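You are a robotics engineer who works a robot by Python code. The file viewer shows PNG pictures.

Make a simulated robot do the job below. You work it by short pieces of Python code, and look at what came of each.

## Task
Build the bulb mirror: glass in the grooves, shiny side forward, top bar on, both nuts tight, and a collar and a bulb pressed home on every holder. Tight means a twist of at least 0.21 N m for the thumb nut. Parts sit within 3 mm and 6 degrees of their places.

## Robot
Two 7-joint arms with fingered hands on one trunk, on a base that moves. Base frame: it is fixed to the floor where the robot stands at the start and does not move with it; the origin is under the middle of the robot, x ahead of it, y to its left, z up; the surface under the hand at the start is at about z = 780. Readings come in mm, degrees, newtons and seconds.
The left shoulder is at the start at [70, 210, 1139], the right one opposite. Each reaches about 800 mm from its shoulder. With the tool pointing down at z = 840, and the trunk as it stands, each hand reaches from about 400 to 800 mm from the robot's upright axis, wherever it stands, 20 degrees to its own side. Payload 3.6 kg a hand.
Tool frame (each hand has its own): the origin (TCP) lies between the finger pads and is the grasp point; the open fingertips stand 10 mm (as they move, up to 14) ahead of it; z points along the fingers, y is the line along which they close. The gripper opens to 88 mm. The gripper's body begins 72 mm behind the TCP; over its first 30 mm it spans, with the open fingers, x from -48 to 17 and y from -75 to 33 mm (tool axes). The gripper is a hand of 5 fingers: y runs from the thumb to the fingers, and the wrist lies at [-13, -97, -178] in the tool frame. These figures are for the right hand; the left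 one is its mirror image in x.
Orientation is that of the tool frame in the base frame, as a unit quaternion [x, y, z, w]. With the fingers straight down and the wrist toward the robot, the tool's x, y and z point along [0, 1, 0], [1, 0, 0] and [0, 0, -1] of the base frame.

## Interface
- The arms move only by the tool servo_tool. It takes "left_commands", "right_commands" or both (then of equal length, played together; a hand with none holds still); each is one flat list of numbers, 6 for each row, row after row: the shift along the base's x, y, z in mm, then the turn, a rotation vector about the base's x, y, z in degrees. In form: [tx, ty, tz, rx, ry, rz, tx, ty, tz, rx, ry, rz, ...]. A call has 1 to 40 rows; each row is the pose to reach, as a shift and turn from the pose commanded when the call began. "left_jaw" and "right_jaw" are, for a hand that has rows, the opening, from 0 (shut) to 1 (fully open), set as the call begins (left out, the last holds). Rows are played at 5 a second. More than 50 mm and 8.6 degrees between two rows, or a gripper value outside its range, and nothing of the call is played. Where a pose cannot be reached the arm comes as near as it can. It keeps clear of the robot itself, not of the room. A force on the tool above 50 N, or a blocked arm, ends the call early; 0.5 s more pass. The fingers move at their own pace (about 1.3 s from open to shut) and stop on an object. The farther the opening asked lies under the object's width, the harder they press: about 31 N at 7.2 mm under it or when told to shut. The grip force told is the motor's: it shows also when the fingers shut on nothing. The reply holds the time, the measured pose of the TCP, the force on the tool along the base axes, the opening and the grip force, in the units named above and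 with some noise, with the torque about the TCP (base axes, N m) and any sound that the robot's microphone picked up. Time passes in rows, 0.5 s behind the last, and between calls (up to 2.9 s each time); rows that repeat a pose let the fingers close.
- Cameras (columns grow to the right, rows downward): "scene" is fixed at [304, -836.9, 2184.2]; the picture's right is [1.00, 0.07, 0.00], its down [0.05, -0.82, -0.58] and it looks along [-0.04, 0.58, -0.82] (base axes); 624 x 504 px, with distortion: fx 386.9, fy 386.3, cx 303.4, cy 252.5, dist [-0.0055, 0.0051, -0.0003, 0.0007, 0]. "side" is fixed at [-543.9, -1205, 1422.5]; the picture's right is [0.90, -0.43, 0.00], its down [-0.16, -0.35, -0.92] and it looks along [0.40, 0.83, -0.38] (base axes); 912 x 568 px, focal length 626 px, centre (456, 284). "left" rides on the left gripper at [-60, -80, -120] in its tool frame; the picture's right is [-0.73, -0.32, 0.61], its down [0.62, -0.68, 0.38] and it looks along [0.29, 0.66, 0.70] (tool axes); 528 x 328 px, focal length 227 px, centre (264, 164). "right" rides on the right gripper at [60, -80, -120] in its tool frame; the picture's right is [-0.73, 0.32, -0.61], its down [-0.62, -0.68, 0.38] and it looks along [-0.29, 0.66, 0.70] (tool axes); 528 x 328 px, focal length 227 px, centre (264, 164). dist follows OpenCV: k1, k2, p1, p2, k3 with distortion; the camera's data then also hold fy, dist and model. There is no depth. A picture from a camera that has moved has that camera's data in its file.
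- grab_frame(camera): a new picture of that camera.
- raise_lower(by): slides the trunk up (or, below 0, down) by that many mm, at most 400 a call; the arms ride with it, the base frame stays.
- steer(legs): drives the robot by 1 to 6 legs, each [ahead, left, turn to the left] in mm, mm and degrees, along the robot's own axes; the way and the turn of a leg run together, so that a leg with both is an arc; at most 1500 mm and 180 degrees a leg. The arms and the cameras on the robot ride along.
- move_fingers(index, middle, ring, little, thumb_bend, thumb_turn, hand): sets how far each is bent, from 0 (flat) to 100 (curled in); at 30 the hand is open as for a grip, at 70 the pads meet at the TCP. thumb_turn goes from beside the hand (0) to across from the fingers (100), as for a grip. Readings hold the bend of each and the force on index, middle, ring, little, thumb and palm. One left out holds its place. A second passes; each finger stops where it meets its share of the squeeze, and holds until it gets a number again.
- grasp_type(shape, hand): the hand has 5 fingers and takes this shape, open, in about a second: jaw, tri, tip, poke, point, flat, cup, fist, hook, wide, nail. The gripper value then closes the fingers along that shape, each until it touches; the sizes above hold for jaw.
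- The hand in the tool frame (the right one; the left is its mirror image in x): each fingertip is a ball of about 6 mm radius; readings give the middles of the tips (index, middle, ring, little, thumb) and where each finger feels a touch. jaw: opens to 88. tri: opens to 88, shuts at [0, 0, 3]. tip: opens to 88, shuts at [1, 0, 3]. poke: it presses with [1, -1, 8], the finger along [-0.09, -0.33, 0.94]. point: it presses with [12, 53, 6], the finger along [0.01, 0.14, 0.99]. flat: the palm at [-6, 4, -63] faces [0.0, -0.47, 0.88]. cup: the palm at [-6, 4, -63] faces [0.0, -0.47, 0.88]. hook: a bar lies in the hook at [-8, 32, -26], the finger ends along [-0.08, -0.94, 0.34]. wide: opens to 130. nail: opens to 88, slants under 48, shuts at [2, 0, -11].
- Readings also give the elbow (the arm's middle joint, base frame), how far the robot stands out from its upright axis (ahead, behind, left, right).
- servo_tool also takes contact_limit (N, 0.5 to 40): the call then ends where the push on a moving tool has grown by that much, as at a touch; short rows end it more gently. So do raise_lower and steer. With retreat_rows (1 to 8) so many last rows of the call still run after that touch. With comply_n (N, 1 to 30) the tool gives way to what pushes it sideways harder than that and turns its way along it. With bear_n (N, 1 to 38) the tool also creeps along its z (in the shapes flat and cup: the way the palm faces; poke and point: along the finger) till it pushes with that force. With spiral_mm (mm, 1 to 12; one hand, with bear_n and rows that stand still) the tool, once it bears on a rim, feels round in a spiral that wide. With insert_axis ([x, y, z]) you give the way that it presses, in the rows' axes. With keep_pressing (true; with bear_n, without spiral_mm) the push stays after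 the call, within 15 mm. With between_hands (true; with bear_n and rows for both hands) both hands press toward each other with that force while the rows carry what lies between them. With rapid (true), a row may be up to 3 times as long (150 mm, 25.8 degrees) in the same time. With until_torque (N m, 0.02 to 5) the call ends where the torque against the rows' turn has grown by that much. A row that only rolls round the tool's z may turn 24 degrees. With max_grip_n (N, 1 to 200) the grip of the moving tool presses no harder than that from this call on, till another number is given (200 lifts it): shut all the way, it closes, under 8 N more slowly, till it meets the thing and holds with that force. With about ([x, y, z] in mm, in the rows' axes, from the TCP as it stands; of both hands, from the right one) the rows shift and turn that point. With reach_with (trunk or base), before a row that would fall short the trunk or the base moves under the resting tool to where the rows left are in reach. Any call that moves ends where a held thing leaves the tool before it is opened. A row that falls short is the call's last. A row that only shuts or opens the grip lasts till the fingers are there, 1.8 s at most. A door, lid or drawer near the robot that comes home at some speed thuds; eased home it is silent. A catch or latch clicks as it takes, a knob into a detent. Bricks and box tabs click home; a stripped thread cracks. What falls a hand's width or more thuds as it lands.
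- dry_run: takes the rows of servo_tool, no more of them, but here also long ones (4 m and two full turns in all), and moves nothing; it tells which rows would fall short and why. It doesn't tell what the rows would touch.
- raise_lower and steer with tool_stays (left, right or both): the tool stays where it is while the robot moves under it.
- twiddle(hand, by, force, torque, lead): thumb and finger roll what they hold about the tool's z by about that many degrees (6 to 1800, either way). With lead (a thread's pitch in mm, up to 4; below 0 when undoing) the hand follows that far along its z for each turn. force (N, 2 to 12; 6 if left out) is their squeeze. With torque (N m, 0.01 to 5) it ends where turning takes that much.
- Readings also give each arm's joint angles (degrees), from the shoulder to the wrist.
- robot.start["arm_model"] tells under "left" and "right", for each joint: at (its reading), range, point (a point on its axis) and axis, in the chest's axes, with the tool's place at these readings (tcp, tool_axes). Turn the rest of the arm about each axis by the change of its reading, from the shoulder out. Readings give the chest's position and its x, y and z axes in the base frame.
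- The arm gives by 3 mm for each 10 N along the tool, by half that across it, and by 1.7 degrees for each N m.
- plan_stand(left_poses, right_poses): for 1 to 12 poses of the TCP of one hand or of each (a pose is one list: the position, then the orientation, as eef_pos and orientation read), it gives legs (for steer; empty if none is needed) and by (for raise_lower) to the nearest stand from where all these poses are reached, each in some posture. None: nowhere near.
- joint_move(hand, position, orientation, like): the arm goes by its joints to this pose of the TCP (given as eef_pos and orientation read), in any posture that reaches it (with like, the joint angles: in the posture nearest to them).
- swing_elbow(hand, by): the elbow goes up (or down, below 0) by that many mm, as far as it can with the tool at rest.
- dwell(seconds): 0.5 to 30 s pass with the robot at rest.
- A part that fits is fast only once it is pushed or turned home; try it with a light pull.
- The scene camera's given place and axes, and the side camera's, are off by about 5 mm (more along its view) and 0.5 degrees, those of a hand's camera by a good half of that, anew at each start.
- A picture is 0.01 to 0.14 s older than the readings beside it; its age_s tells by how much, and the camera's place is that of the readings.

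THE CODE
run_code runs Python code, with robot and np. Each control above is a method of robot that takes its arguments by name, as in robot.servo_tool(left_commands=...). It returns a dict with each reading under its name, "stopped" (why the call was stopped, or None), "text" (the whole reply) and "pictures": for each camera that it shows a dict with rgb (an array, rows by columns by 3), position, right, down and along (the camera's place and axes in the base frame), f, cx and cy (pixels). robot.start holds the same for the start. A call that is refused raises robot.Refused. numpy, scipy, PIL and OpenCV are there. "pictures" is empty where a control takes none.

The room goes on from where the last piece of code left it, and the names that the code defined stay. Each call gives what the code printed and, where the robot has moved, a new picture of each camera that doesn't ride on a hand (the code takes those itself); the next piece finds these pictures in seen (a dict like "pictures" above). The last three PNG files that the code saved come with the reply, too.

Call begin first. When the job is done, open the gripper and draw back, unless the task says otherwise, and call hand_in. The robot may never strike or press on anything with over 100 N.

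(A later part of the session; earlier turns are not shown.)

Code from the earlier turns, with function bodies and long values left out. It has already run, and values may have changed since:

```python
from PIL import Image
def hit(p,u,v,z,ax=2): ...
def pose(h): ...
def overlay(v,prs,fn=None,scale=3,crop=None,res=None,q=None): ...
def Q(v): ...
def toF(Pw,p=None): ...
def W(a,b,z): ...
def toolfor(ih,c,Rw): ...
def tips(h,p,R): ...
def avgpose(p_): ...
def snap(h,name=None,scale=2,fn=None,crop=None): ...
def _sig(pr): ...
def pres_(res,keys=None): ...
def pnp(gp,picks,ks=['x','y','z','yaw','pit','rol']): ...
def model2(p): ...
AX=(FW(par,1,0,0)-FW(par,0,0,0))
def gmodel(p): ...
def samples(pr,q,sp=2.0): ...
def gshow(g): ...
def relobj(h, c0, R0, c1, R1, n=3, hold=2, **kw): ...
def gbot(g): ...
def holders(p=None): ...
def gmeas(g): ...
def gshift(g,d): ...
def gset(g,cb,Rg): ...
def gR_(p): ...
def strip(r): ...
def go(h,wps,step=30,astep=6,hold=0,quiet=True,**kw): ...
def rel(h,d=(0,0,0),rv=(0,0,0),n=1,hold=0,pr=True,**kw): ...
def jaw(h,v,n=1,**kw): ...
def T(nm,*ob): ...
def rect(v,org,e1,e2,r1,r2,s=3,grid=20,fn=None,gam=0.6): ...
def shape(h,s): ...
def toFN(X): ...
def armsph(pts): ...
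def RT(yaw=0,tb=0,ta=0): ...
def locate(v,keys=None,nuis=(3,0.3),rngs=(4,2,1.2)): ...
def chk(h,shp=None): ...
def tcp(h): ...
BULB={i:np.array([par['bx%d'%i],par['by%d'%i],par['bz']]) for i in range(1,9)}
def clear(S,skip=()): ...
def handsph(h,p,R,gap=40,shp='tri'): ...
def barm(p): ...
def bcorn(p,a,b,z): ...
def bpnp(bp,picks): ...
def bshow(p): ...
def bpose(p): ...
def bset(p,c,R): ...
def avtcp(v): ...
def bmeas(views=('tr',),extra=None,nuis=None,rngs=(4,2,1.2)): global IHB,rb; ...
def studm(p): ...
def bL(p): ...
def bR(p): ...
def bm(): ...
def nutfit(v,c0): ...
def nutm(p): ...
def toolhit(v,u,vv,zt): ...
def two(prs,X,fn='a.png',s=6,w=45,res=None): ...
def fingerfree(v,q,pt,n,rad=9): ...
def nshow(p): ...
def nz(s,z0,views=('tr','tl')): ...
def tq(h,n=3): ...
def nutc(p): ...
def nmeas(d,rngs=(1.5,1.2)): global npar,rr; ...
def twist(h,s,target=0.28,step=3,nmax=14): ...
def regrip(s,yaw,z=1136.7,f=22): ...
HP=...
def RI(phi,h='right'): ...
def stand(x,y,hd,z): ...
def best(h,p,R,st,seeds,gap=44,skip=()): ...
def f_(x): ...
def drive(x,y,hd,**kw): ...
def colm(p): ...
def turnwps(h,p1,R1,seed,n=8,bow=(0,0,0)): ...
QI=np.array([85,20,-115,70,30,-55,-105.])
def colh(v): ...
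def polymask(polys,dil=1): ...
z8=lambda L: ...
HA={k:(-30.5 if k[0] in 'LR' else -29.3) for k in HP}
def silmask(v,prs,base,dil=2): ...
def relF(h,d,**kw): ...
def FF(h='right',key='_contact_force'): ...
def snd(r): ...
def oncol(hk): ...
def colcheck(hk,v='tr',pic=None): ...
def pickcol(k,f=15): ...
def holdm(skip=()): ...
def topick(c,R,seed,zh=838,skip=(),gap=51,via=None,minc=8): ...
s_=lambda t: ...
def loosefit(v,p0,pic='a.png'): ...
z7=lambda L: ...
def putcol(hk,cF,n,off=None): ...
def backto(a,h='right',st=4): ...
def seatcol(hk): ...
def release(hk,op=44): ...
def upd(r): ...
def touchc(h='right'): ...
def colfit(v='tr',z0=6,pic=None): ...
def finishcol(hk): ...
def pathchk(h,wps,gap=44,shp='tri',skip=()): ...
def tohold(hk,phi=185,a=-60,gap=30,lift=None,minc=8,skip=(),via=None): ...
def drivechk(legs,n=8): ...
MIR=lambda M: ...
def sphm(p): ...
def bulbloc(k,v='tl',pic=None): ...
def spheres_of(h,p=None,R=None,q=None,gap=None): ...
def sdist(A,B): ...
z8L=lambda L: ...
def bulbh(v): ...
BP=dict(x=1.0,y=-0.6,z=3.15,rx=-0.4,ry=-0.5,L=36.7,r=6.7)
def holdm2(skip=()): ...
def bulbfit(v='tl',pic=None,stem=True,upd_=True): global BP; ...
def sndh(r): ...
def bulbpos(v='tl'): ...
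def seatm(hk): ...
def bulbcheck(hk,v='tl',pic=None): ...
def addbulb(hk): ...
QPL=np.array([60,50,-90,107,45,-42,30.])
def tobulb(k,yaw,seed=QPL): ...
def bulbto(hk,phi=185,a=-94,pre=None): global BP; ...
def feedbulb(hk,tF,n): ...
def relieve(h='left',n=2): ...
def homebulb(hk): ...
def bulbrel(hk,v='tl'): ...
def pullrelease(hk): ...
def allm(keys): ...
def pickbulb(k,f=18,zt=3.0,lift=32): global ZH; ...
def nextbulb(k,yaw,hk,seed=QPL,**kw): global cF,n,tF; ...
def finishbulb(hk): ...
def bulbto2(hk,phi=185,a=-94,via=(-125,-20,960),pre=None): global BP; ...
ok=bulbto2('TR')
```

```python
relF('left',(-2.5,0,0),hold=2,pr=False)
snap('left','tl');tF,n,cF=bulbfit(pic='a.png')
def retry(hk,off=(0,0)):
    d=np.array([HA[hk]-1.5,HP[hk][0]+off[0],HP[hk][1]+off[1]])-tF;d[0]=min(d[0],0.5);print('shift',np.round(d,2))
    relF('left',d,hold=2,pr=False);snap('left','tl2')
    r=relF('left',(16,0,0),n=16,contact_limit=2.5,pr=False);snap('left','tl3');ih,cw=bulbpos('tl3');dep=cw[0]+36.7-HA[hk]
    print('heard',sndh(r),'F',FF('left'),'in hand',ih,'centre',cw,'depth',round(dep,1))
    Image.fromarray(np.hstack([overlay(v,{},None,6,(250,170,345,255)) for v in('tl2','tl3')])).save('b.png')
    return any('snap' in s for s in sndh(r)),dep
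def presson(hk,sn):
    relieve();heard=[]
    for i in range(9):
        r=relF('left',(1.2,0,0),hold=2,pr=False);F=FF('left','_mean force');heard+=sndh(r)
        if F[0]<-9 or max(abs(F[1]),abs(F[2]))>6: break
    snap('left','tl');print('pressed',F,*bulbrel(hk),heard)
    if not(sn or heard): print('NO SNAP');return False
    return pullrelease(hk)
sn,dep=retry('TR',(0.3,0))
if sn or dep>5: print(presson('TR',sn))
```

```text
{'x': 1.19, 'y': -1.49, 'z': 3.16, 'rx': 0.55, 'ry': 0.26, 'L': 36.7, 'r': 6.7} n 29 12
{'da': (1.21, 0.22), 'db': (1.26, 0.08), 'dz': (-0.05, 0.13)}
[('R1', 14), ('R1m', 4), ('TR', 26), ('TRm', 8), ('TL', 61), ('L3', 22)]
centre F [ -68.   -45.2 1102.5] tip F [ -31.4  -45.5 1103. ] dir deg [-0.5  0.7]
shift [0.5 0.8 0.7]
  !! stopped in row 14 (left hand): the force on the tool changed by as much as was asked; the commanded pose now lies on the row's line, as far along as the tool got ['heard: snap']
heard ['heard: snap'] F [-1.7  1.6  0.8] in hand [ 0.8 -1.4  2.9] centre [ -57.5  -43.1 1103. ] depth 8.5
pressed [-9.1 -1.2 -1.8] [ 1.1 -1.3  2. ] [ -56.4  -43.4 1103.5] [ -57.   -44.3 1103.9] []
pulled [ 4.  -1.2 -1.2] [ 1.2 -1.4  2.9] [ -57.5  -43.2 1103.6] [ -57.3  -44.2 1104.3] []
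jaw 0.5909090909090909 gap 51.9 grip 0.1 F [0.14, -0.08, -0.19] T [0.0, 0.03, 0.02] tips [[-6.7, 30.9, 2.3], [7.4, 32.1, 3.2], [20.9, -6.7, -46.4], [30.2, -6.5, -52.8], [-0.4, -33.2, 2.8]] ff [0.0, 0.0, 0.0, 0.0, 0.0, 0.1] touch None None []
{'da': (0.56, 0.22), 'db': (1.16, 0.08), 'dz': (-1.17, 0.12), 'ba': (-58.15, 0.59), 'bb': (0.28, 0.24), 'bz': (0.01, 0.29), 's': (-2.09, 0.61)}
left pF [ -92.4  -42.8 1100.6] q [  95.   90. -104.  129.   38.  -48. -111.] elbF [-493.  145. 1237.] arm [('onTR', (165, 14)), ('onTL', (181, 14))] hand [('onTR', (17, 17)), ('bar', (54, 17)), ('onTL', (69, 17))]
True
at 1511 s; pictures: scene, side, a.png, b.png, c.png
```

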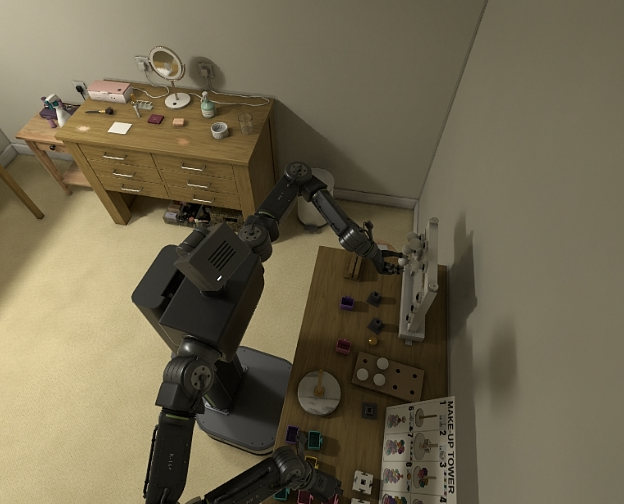

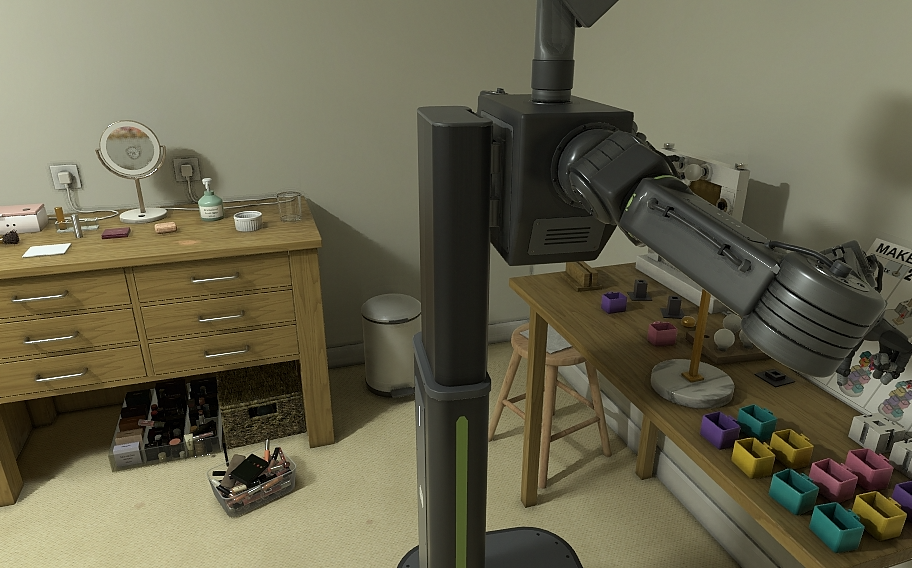

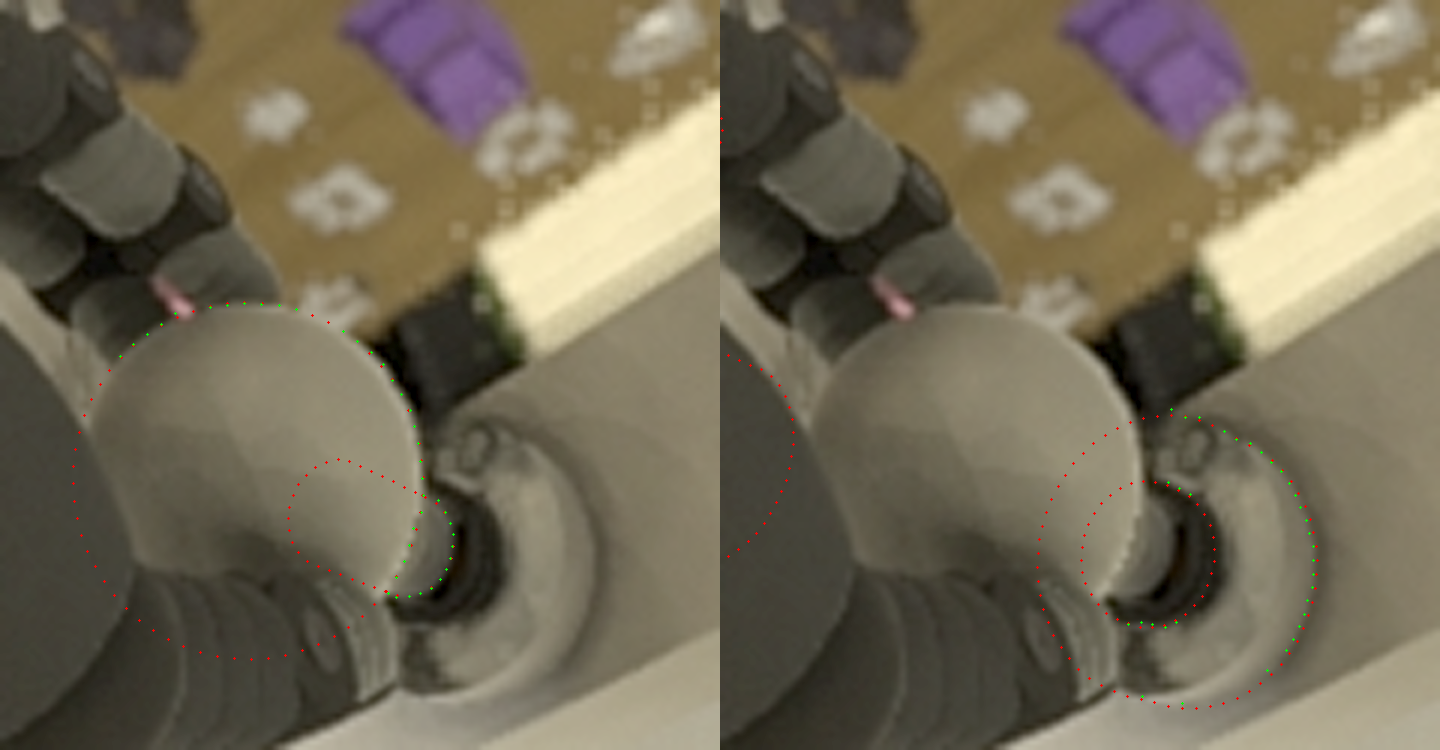

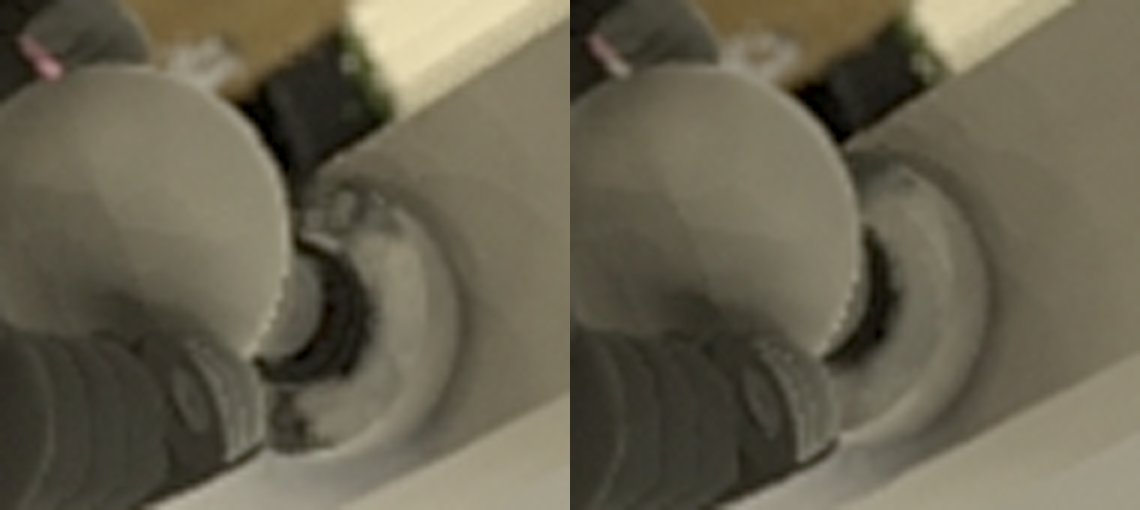

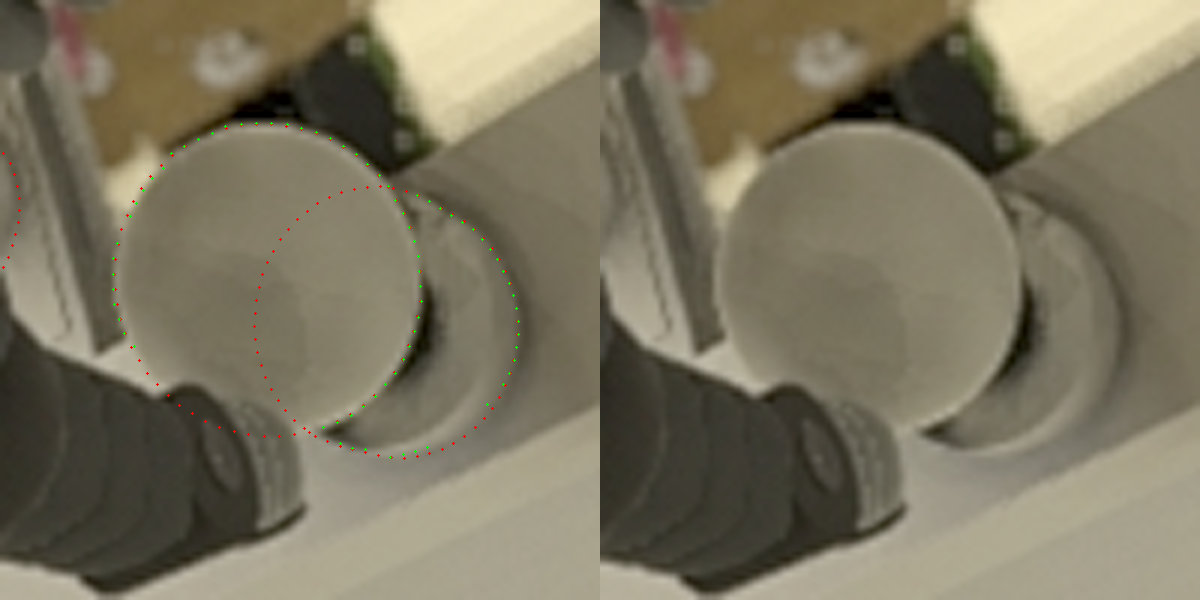

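```python
for phi in(125,140,155,185,215,230,245):
    o=best('left',W(-80,-125,880),RI(phi,'left'),(None,None),[QI])
    print(phi,[clear(handsph('left',W(a,-125,880),RI(phi,'left'),g),('holdR',))[0] for a,g in((-94,32),(-80,32),(-61,52),(-85,52))],None if not o else (round(o[1]),o[2],o[3].tolist()))
print(toF(hit(Q('sc'),376,322,827)))
overlay('sc',{},'a.png',8,(350,290,420,360));
```

```text
125 [('sp1', (7, 25)), ('sp1', (1, 13)), ('sp1', (0, 13)), ('sp1', (4, 13))] None
140 [('sp1', (11, 25)), ('sp1', (4, 13)), ('sp1', (3, 13)), ('sp1', (6, 13))] None
155 [('sp1', (4, 21)), ('sp1', (4, 21)), ('sp1', (8, 13)), ('sp1', (0, 21))] (8, ('pink', (97, 14)), [57.0, 52.0, -103.0, 105.0, -4.0, -73.0, -95.0])
185 [('sp1', (3, 18)), ('sp1', (3, 18)), ('sp1', (12, 18)), ('sp1', (-7, 18))] (31, ('purple', (109, 14)), [58.0, 60.0, -102.0, 107.0, -7.0, -50.0, -71.0])
215 [('sp1', (7, 18)), ('sp1', (7, 18)), ('sp1', (13, 18)), ('sp1', (-2, 18))] (40, ('purple', (95, 14)), [48.0, 66.0, -91.0, 104.0, -30.0, -26.0, -33.0])
230 [('sp1', (13, 18)), ('sp1', (13, 18)), ('sp1', (18, 18)), ('sp1', (9, 18))] (44, ('purple', (80, 14)), [27.0, 65.0, -68.0, 100.0, -55.0, -15.0, -4.0])
245 [('sp1', (22, 18)), ('sp1', (22, 18)), ('sp2', (21, 4)), ('sp1', (23, 18))] (49, ('purple', (60, 14)), [-5.0, 42.0, -15.0, 95.0, -70.0, 14.0, -4.0])
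[-113.9 -130.9  827. ]
at 1511 s; pictures: a.png
```

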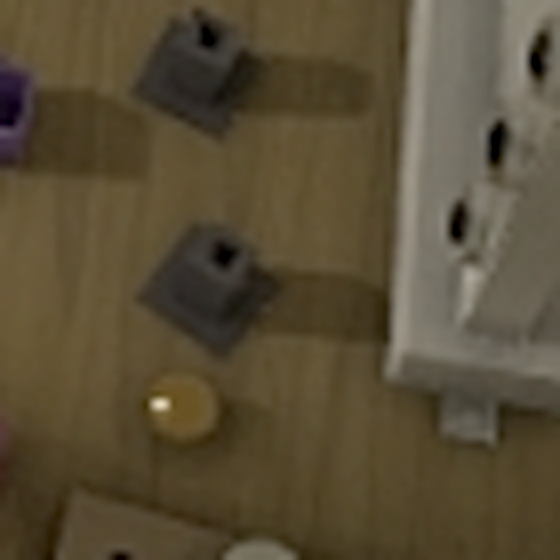

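```python
def tobulb(k,yaw,seed=QPL):
    c=toF(BULB[k]);pp,R=pose('left');pf=toF(pp)
    w0=[(W(-112,pf[1],pf[2]+(25 if pf[2]<900 else 0)),None),(W(-125,pf[1]*0.5,965),RI(185,'left'))]
    if pf[2]<900: w0.insert(1,(W(-122,pf[1]*0.8,950),None))
    if pathchk('left',w0,gap=52)<5: return False
    r=go('left',w0,step=20)
    wps=turnwps('left',W(min(c[0],-150),-230,945),RT(yaw),seed,bow=-25*AX)
    if pathchk('left',wps,gap=52)<30: return False
    r=go('left',wps,step=30,astep=6,hold=1);chk('left')
    if r['stopped'] or strip(r): return False
    wps=[(W(c[0]-10,c[1],915),RT(yaw)),(W(c[0],c[1],880),None)]
    print('at grip',clear(handsph('left',W(c[0],c[1],827.4),RT(yaw),52),('bulb%d'%k,)))
    if pathchk('left',wps,gap=52)<15: return False
    r=go('left',wps,step=18,hold=2);chk('left');return not(r['stopped'] or strip(r))
def liftbulb():
    pf=toF(pose('left')[0]);w0=[(W(pf[0],pf[1],890),None),(W(min(pf[0],-170),-250,940),None)]
    if pathchk('left',w0,gap=32)<10: return False
    r=go('left',w0,step=20);return not(r['stopped'] or strip(r))
ok=tobulb(6,-51) and pickbulb(6) and liftbulb();print(ok)
if ok:
    ok=bulbto2('R1',via=(-130,-50,960),pre=[(W(-115,-110,930),RI(238,'left')),(W(-100,-124,895),None),(W(-94,-124.5,879.6),None)]);print(ok)
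if ok: snap('left','tl');tF,n,cF=bulbfit(pic='a.png',stem=False)
```

```text
path hand (29, 'onTR', 17, [-114.0, -40.0, 1081.0]) arm (171, 'onTR', 14) margin 11 q end [  76.   87. -114.  123.   -1.  -38.  -80.]
q1 [ 73.  62. -92. 113.  68. -41.  12.] 0.0
path hand (78, 'sp2', 18, [-130.0, -28.0, 965.0]) arm (107, 'onTR', 14) margin 12 q end [ 71.  62. -90. 113.  68. -42.  12.]
left pF [-149.1 -231.   946.1] q [  80.   62. -100.  114.   69.  -39.   14.] elbF [-365.   82. 1205.] arm [('onTR', (107, 14)), ('bar', (121, 14))] hand [('bulb2', (103, 23)), ('postR', (105, 13)), ('holdR', (105, 10))]
at grip [('bulb5', (17, 16)), ('bulb2', (18, 16)), ('tray', (22, 20))]
path hand (36, 'bulb6', 17, [-101.0, -353.0, 880.0]) arm (112, 'bar', 14) margin 32 q end [ 73.  36. -99.  92.  60. -37.  24.]
left pF [-102.  -353.6  878.5] q [ 71.  36. -98.  92.  58. -37.  24.] elbF [-291.  -29. 1155.] arm [('bar', (115, 13)), ('onTR', (119, 10))] hand [('bulb6', (34, 23)), ('poster1', (40, 19)), ('bulb5', (41, 17))]
bulb 6 [-102.1 -353.6  824.6] moved [-1.3  0.1  0.3] n 57 med 0.08
centre in tool [-1.9 -1.9  3.8]
jaw 0.0 gap 30.7 grip 18.0 F [-0.03, 0.12, 0.12] T [-0.01, 0.04, 0.01] tips [[-7.4, 21.0, 3.6], [8.0, 20.7, 3.1], [20.7, -6.5, -52.7], [31.0, -6.1, -57.7], [-0.5, -24.1, 2.1]] ff [8.2, 9.2, 0.0, 0.0, 16.9, 0.0] touch [[-5.9, 17.8, 3.0], [6.0, 17.9, 2.8], None, None, [0.1, -20.8, 2.2]] None []
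F [-0.2, -0.8, 0.4] gap 30.6 [8.1, 9.1, 0.0, 0.0, 16.8, 0.0] [[-6.5, 17.9, 3.3], [6.6, 18.2, 3.0], None, None, [0.2, -21.1, 2.1]]
path hand (42, 'bulb2', 17, [-99.0, -355.0, 875.0]) arm (114, 'bar', 13) margin 26 q end [ 77.  61. -98. 118.  60. -40.  23.]
True
q1 [  67.   83. -106.  125.   -3.  -44.  -78.] 0.0
path hand (83, 'sp2', 18, [-130.0, -50.0, 960.0]) arm (139, 'onTR', 13) margin 12 q end [  72.   83. -111.  125.   -3.  -44.  -77.]
left pF [-129.7  -49.5  957.9] q [  80.   83. -120.  125.   -4.  -43.  -75.] elbF [-464.  137. 1218.] arm [('onTR', (185, 14)), ('purple', (186, 14))] hand [('sp2', (82, 18)), ('sp1', (100, 21)), ('holdR', (105, 23))]
path hand (17, 'sp1', 18, [-94.0, -124.0, 880.0]) arm (70, 'purple', 14) margin 20 q end [ 48.  67. -97. 100. -78. -28.  31.]
left pF [ -93.6 -124.7  879.8] q [  56.   67. -107.  101.  -75.  -30.   31.] elbF [-413.  101. 1151.] arm [('purple', (70, 14)), ('stand', (103, 14))] hand [('sp1', (17, 18)), ('purple', (35, 4)), ('gold', (47, 18))]
True
{'x': -0.91, 'y': -1.32, 'z': 3.5, 'rx': 0.0, 'ry': -0.8, 'L': 36.7, 'r': 6.7} n 32 0
{'da': (0.59, 0.46), 'db': (0.78, 0.27), 'dz': (-0.33, 0.13)}
[('R1', 46), ('R1m', 12), ('R2', 41)]
centre F [ -90.  -124.5  881.1] tip F [ -53.3 -124.2  880.7] dir deg [ 0.6 -0.7]
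at 1541 s; pictures: scene, side, b.png, a.png
```

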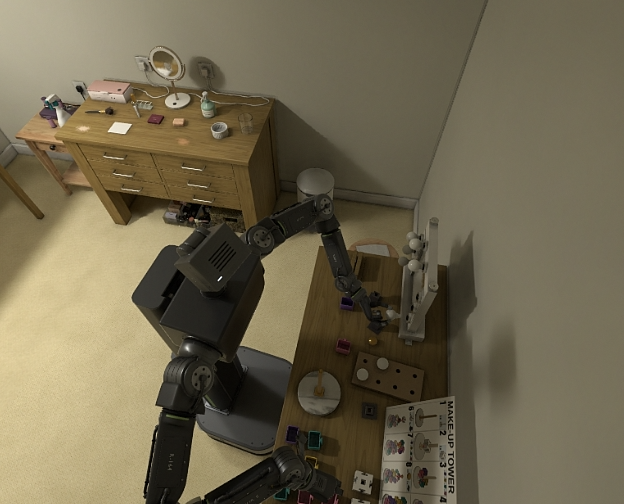

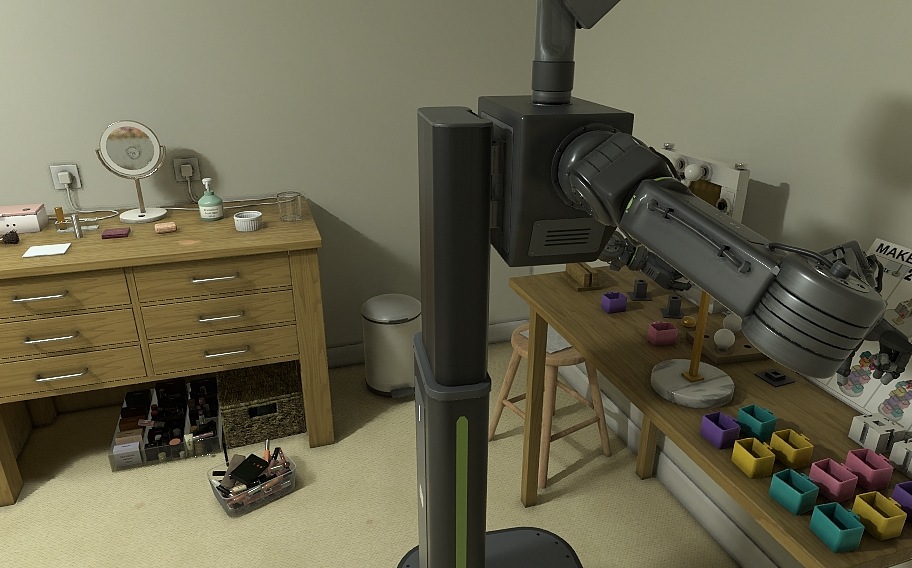

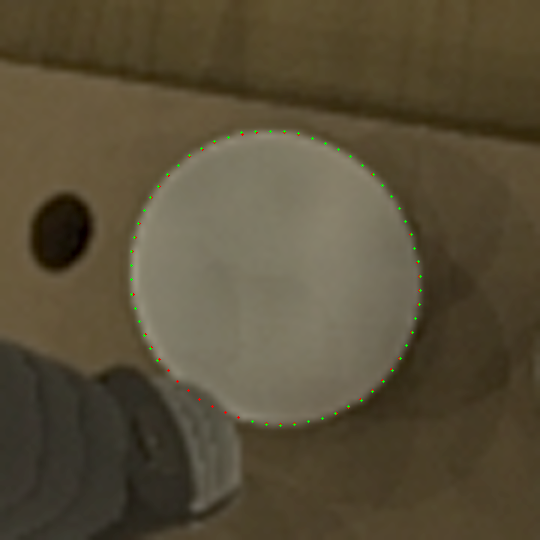

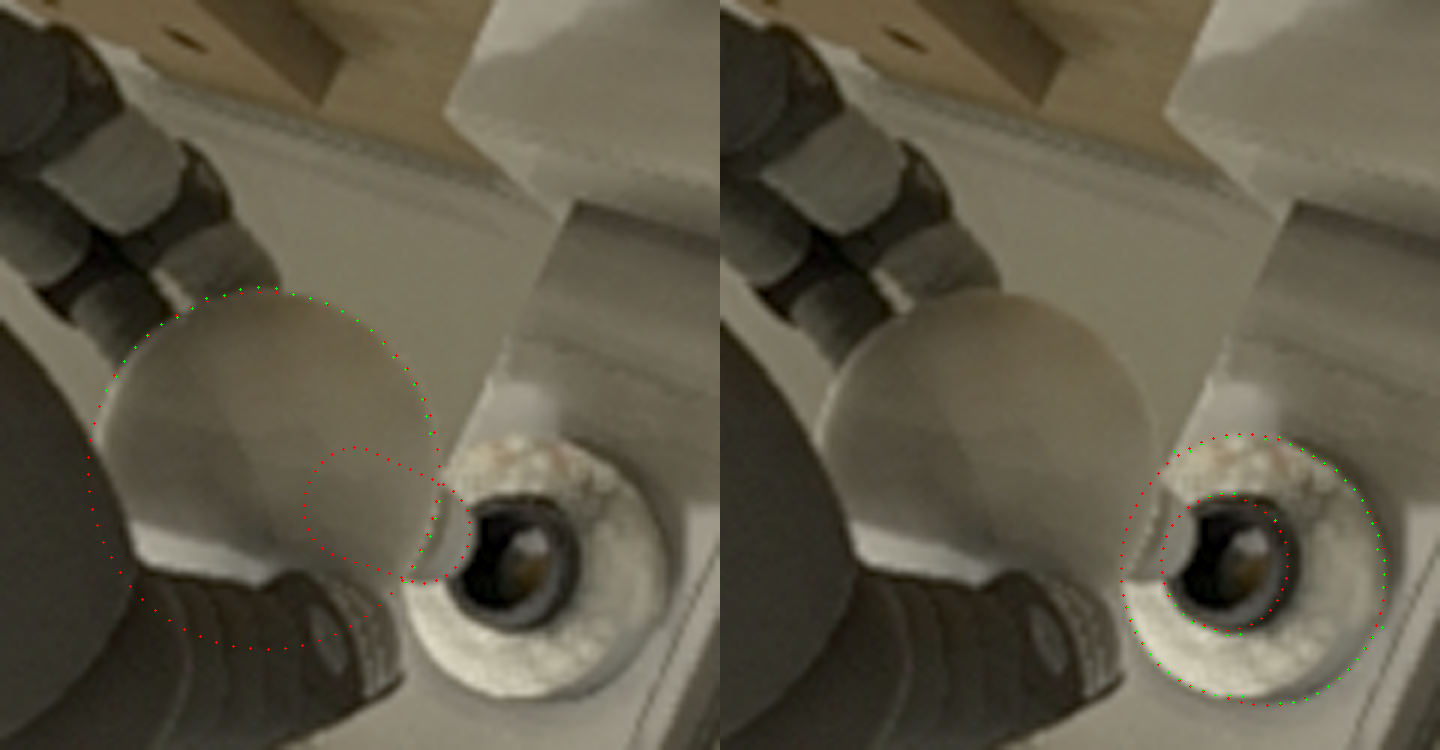

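```python
print(finishbulb('R1'))
```

```text
{'x': -0.55, 'y': -1.36, 'z': 3.45, 'rx': 0.92, 'ry': -1.08, 'L': 36.7, 'r': 6.7} n 34 12
{'da': (0.6, 0.4), 'db': (0.47, 0.26), 'dz': (-0.33, 0.13)}
[('R1', 36), ('R1m', 9), ('R2', 40), ('R2m', 8)]
centre F [ -77.4 -125.3  881.1] tip F [ -40.8 -124.4  880.8] dir deg [ 1.5 -0.4]
  !! stopped in row 17 (left hand): the force on the tool changed by as much as was asked; the commanded pose now lies on the row's line, as far along as the tool got ['heard: snap']
heard ['heard: snap'] F [-1.1  1.3 -1.7] in hand [-1.4 -1.4  3.5] centre [ -58.5 -124.4  879.7] depth 8.7
pressed [-10.4   0.6   0.4] [-0.7 -1.5  3.2] [ -56.9 -124.7  880. ] [ -57.  -124.5  880.1] []
pulled [ 3.5  1.9 -0.7] [-1.4 -1.5  4.5] [ -56.3 -123.9  880.3] [ -57.1 -124.6  880.2] []
jaw 0.5909090909090909 gap 52.1 grip 0.0 F [0.03, 0.29, -0.41] T [0.0, 0.02, -0.02] tips [[-7.1, 31.7, 3.4], [6.3, 31.2, 3.2], [20.8, -6.0, -47.3], [31.9, -6.9, -52.0], [-0.6, -32.7, 3.1]] ff [0.1, 0.0, 0.1, 0.0, 0.0, 0.1] touch None None []
{'da': (-0.3, 0.45), 'db': (0.15, 0.3), 'dz': (-0.94, 0.15), 'ba': (-57.04, 0.59), 'bb': (0.13, 0.34), 'bz': (-0.07, 0.2), 's': (-0.54, 0.66)}
left pF [ -86.9 -126.4  879.4] q [  55.   66. -105.   99.  -76.  -29.   31.] elbF [-410.   97. 1148.] arm [('purple', (70, 14)), ('stand', (104, 14))] hand [('onR1', (13, 17)), ('sp1', (16, 18)), ('purple', (35, 4))]
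True
at 1560 s; pictures: scene, side, a.png, b.png, c.png
```

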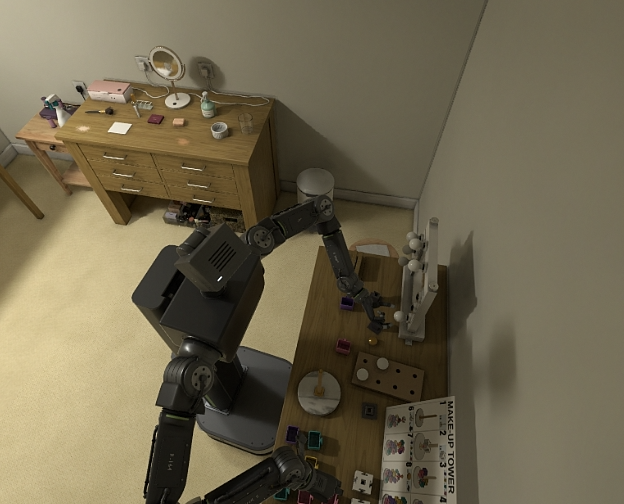

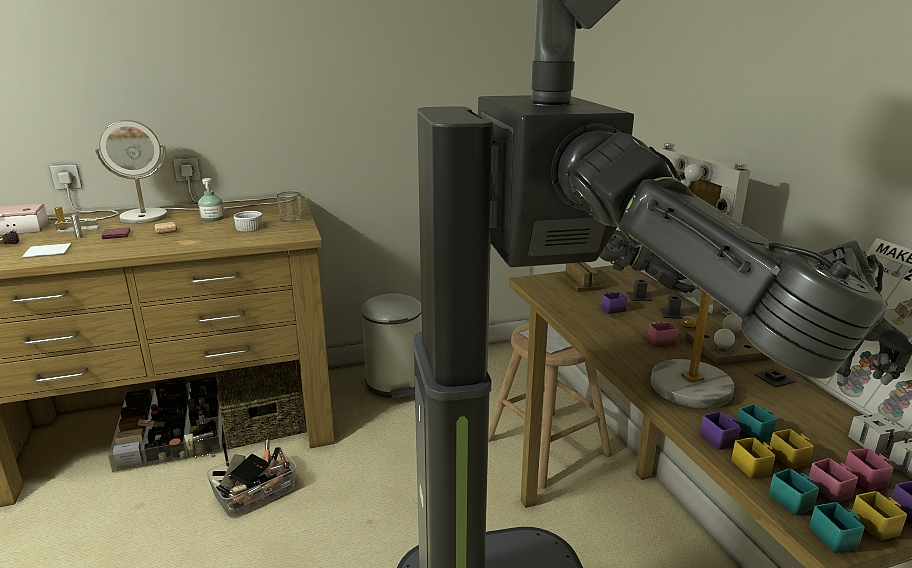

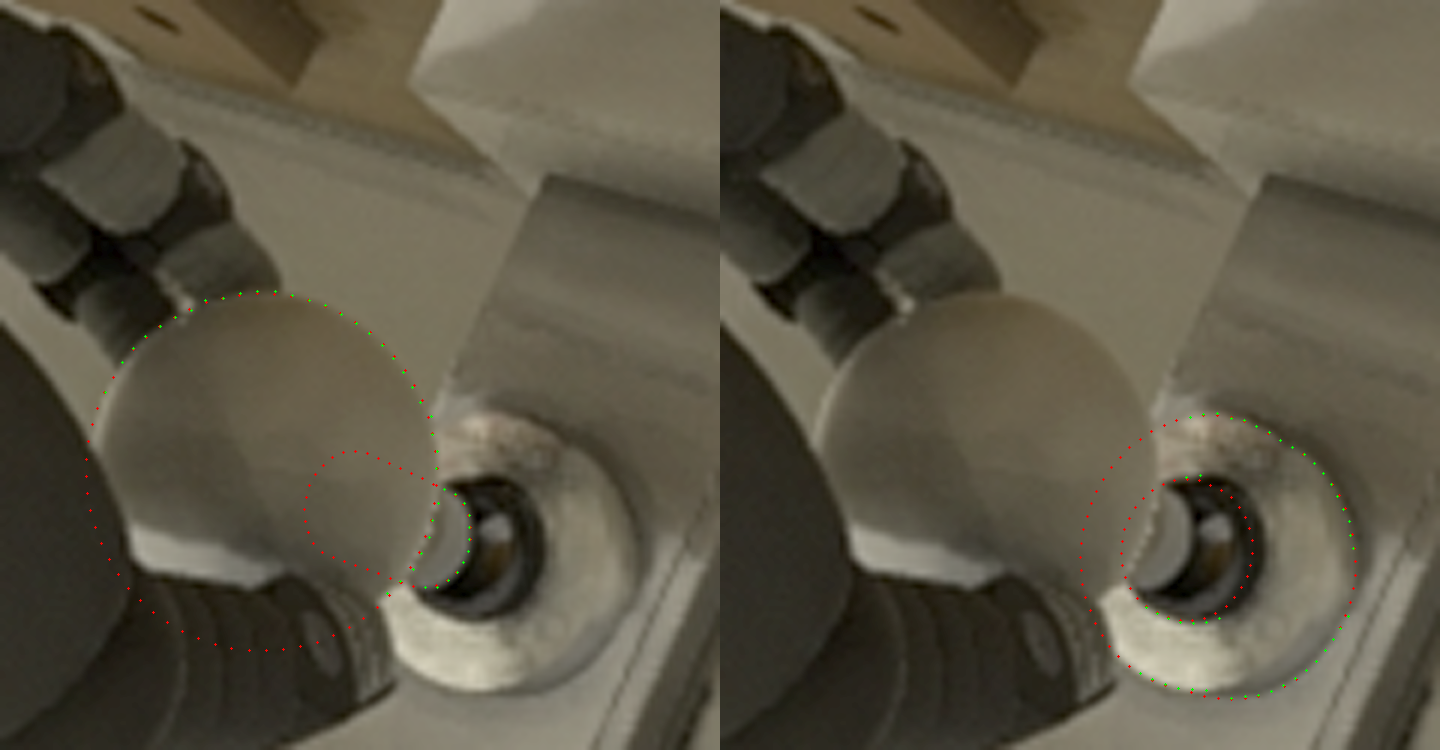

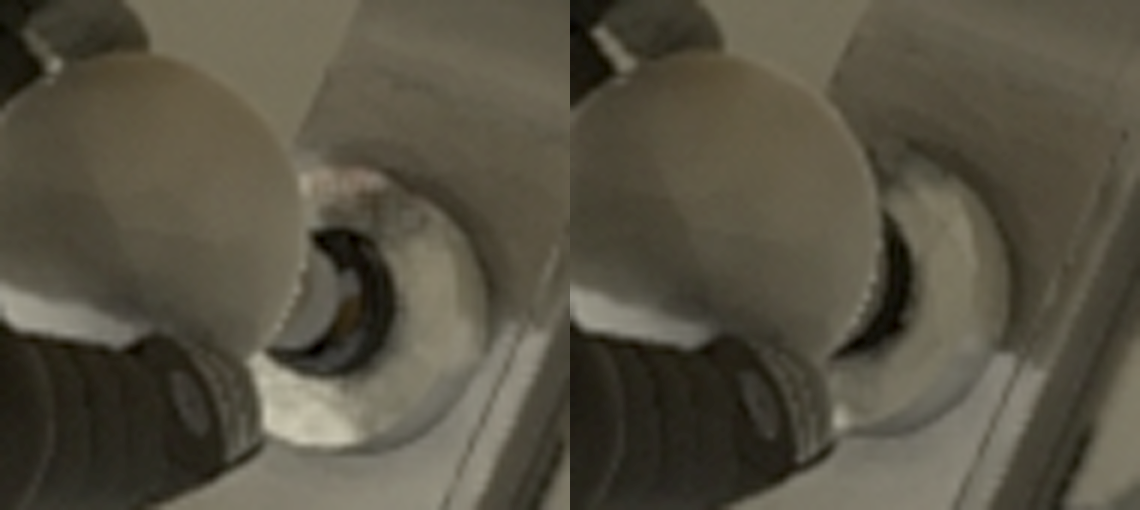

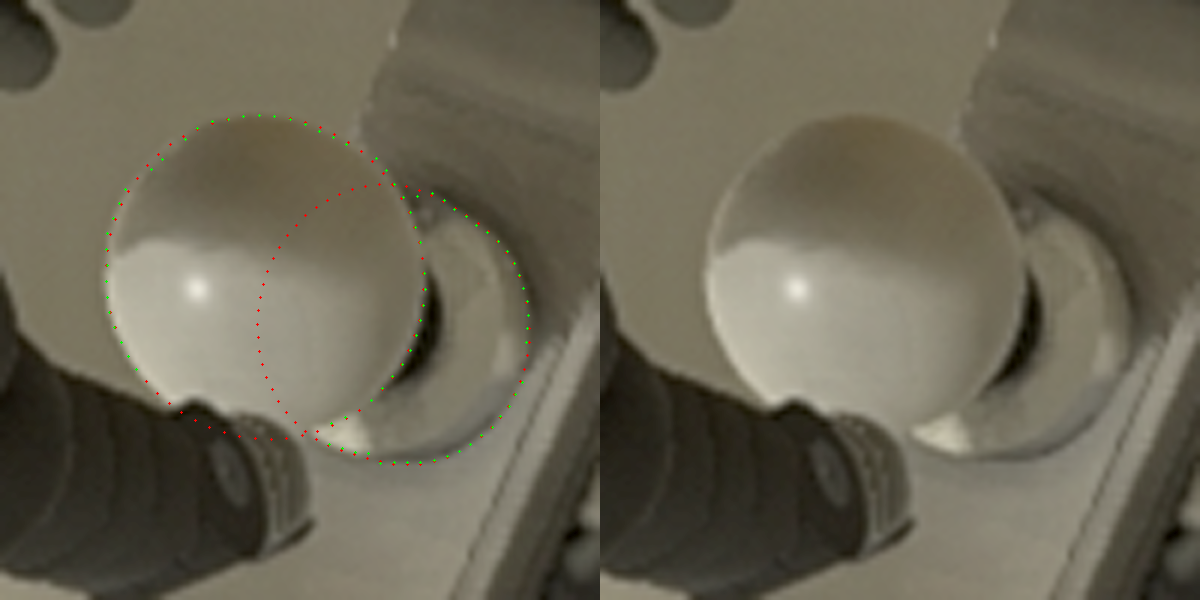

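```python
relF('left',(-11,0,2),n=3,hold=1,pr=False)
ok=tobulb(2,-35,seed=np.array([70,58,-92,115,50,-50,40.])) and pickbulb(2) and liftbulb();print(ok)
if ok: ok=bulbto2('R3',via=(-130,-60,960));print(ok)
if ok: snap('left','tl');tF,n,cF=bulbfit(pic='a.png',stem=False)
```

```text
path hand (24, 'onR1', 20, [-105.0, -126.0, 894.0]) arm (85, 'purple', 14) margin 18 q end [  72.   82. -110.  126.   -0.  -46.  -79.]
q1 [ 74.  62. -93. 119.  51. -48.  41.] 0.0
path hand (68, 'onR1', 23, [-137.0, -84.0, 962.0]) arm (134, 'onTR', 14) margin 11 q end [ 68.  62. -87. 119.  51. -50.  39.]
left pF [-150.1 -231.   945.5] q [ 69.  63. -88. 119.  51. -49.  39.] elbF [-372.   82. 1180.] arm [('onTR', (135, 14)), ('bar', (144, 14))] hand [('holdR', (100, 13)), ('postR', (103, 13)), ('bulb2', (103, 20))]
at grip [('tray', (22, 20)), ('table', (37, 20)), ('gold', (55, 17))]
path hand (36, 'bulb2', 17, [-94.0, -294.0, 880.0]) arm (109, 'bar', 14) margin 28 q end [ 66.  44. -91.  98.  46. -44.  41.]
left pF [ -94.3 -295.   879.8] q [ 65.  44. -90.  98.  46. -45.  40.] elbF [-319.   10. 1139.] arm [('bar', (108, 14)), ('holdR', (114, 14))] hand [('bulb2', (36, 17)), ('bulb5', (71, 17)), ('tray', (75, 23))]
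bulb 2 [ -94.6 -294.7  824.7] moved [-0.6 -0.8  0.3] n 56 med 0.17
centre in tool [-1.7  0.3  2.1]
jaw 0.0 gap 29.9 grip 18.5 F [0.08, -0.25, -0.04] T [0.0, -0.01, 0.02] tips [[-7.2, 20.9, 3.9], [6.5, 22.5, 2.3], [20.9, -6.6, -52.9], [30.9, -5.5, -58.1], [0.4, -23.3, 1.9]] ff [8.2, 8.5, 0.0, 0.1, 17.0, 0.0] touch [[-7.6, 17.7, 3.8], [6.4, 18.0, 3.1], None, None, [0.2, -21.1, 2.4]] None []
F [0.6, -0.2, -0.4] gap 29.6 [8.2, 8.4, 0.1, 0.1, 16.8, 0.1] [[-7.2, 18.3, 2.6], [6.0, 17.3, 2.8], None, None, [-0.3, -20.9, 1.7]]
path hand (69, 'bulb5', 17, [-94.0, -294.0, 875.0]) arm (107, 'bar', 14) margin 22 q end [ 68.  60. -90. 122.  45. -52.  46.]
True
q1 [  67.   82. -106.  126.   -2.  -46.  -78.] 0.0
path hand (75, 'onR1', 23, [-141.0, -84.0, 957.0]) arm (159, 'onTR', 13) margin 11 q end [  73.   82. -112.  126.   -2.  -46.  -77.]
left pF [-129.2  -60.4  960.6] q [  76.   82. -115.  126.   -2.  -46.  -77.] elbF [-460.  134. 1211.] arm [('onTR', (185, 14)), ('purple', (187, 14))] hand [('onR1', (80, 23)), ('sp2', (87, 18)), ('sp1', (97, 21))]
path hand (54, 'holdR', 23, [-94.0, -124.0, 1040.0]) arm (163, 'onTR', 14) margin 11 q end [  84.   73. -105.  130.   19.  -59.  -88.]
left pF [ -94.9 -124.4 1038.6] q [  89.   73. -112.  130.   18.  -58.  -86.] elbF [-411.  114. 1230.] arm [('onTR', (163, 14)), ('bar', (193, 14))] hand [('holdR', (55, 20)), ('bar', (60, 17)), ('postR', (69, 20))]
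True
{'x': -0.93, 'y': -0.44, 'z': 2.37, 'rx': 0.0, 'ry': -0.8, 'L': 36.7, 'r': 6.7} n 34 0
{'da': (0.08, 0.19), 'db': (0.99, 0.07), 'dz': (-0.55, 0.07)}
[('R1', 46), ('R2', 40), ('R2m', 19), ('R3', 39), ('R3m', 15), ('TR', 50)]
centre F [ -91.7 -124.7 1040.2] tip F [ -55.  -124.2 1040.3] dir deg [0.8 0. ]
at 1594 s; pictures: scene, side, b.png, a.png
```

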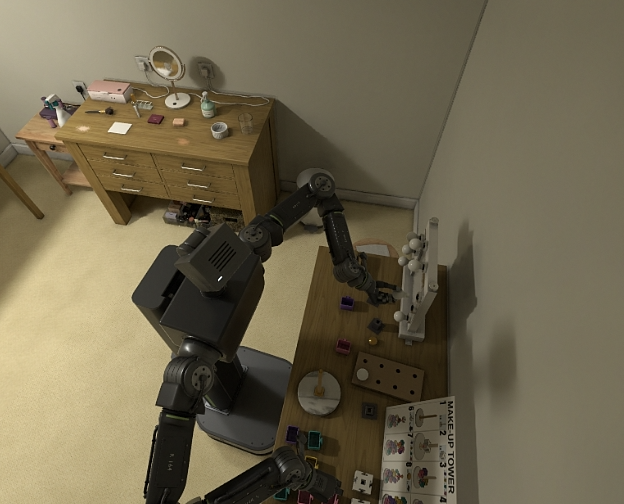

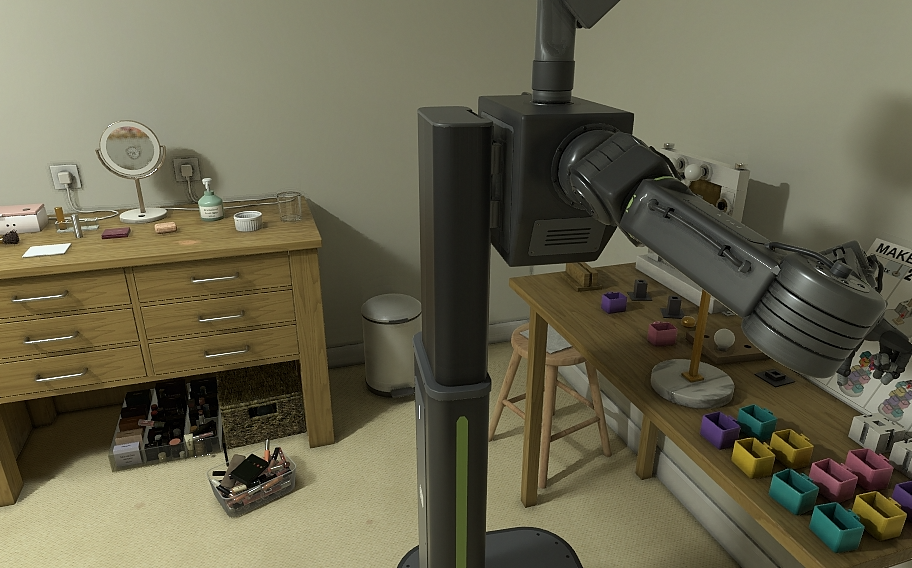

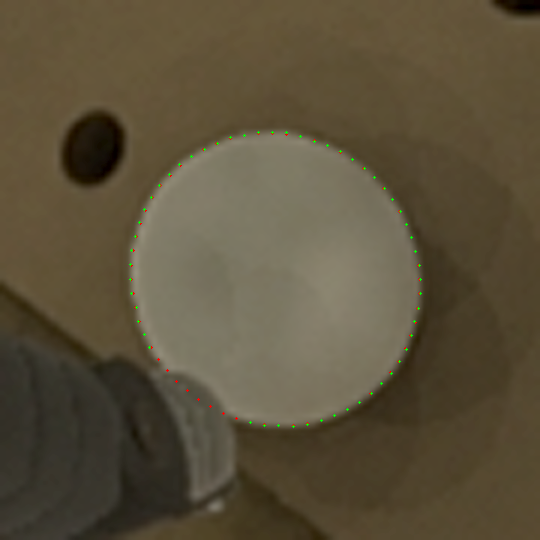

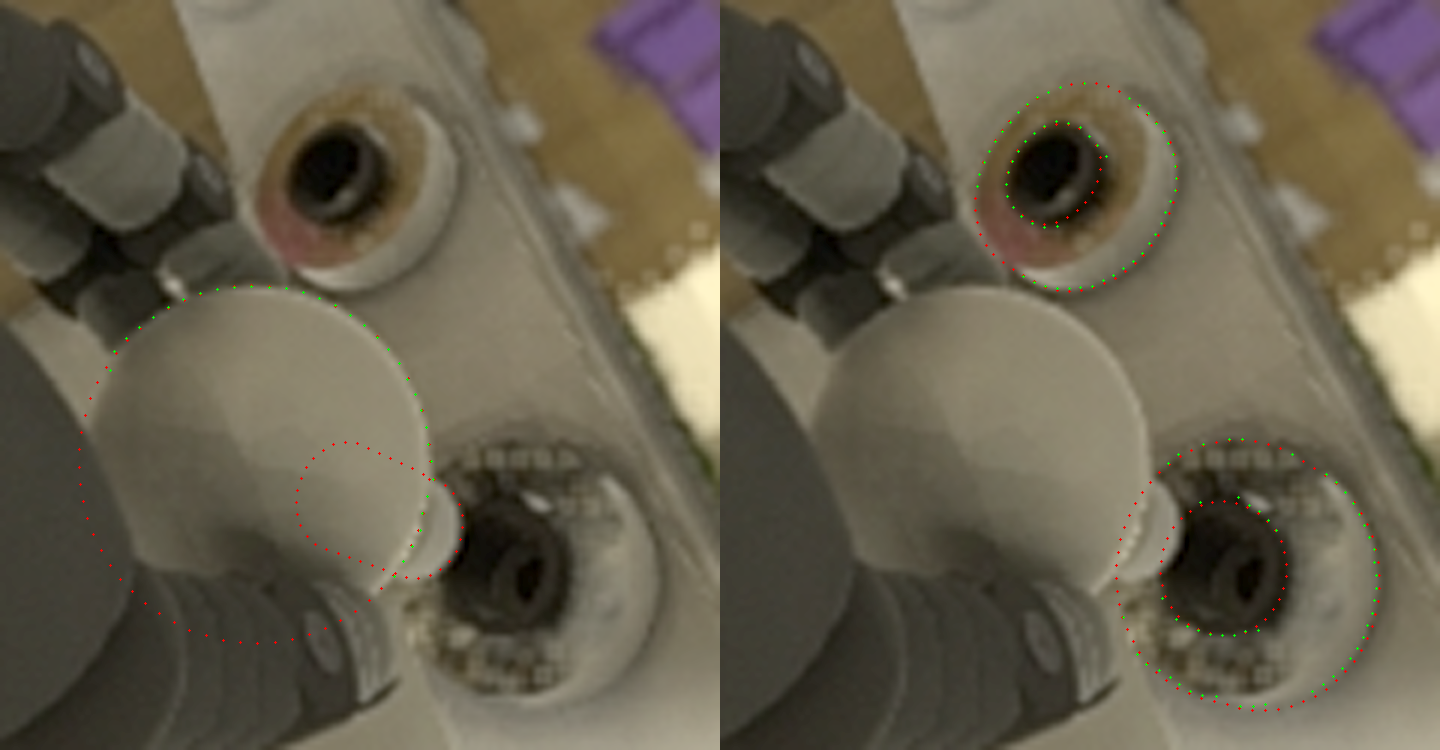

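```python
print(finishbulb('R3'))
```

```text
{'x': -0.92, 'y': -0.7, 'z': 2.36, 'rx': -0.17, 'ry': -0.11, 'L': 36.7, 'r': 6.7} n 34 12
{'da': (0.12, 0.2), 'db': (0.91, 0.08), 'dz': (-0.67, 0.07)}
[('R1', 42), ('R2', 34), ('R2m', 19), ('R3', 33), ('R3m', 8), ('TR', 43)]
centre F [ -76.7 -125.7 1040.1] tip F [ -40.  -125.7 1040. ] dir deg [-0.  -0.1]
  !! stopped in row 18 (left hand): the force on the tool changed by as much as was asked; the commanded pose now lies on the row's line, as far along as the tool got ['heard: snap']
heard ['heard: snap'] F [-1.3  0.4  0.1] in hand [-1.1 -0.8  2.3] centre [ -57.5 -124.  1039.4] depth 9.7
pressed [-10.5   1.3  -1.4] [-1.  -0.7  1. ] [ -56.8 -123.6 1040.4] [ -57.3 -124.6 1040.5] []
pulled [3.5 2.  0.8] [-0.8 -0.9  2.5] [ -57.  -123.6 1040.2] [ -57.4 -124.6 1040.5] []
jaw 0.5909090909090909 gap 51.6 grip 0.2 F [0.29, 0.38, -0.4] T [0.0, -0.02, 0.0] tips [[-8.5, 32.2, 3.1], [7.4, 32.0, 4.2], [20.9, -5.6, -47.0], [30.8, -6.7, -52.2], [-0.5, -33.2, 2.9]] ff [0.0, 0.0, 0.1, 0.0, 0.0, 0.0] touch None None []
{'da': (-0.02, 0.21), 'db': (1.5, 0.07), 'dz': (-0.54, 0.07), 'ba': (-56.16, 0.66), 'bb': (0.01, 0.23), 'bz': (-0.32, 0.29), 's': (-1.72, 0.51)}
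left pF [ -92.7 -124.7 1039.9] q [  88.   73. -110.  130.   18.  -58.  -86.] elbF [-411.  113. 1227.] arm [('onTR', (163, 14)), ('onR3', (165, 14))] hand [('onR3', (18, 17)), ('holdR', (53, 20)), ('bar', (55, 17))]
True
at 1612 s; pictures: scene, side, a.png, b.png, c.png
```

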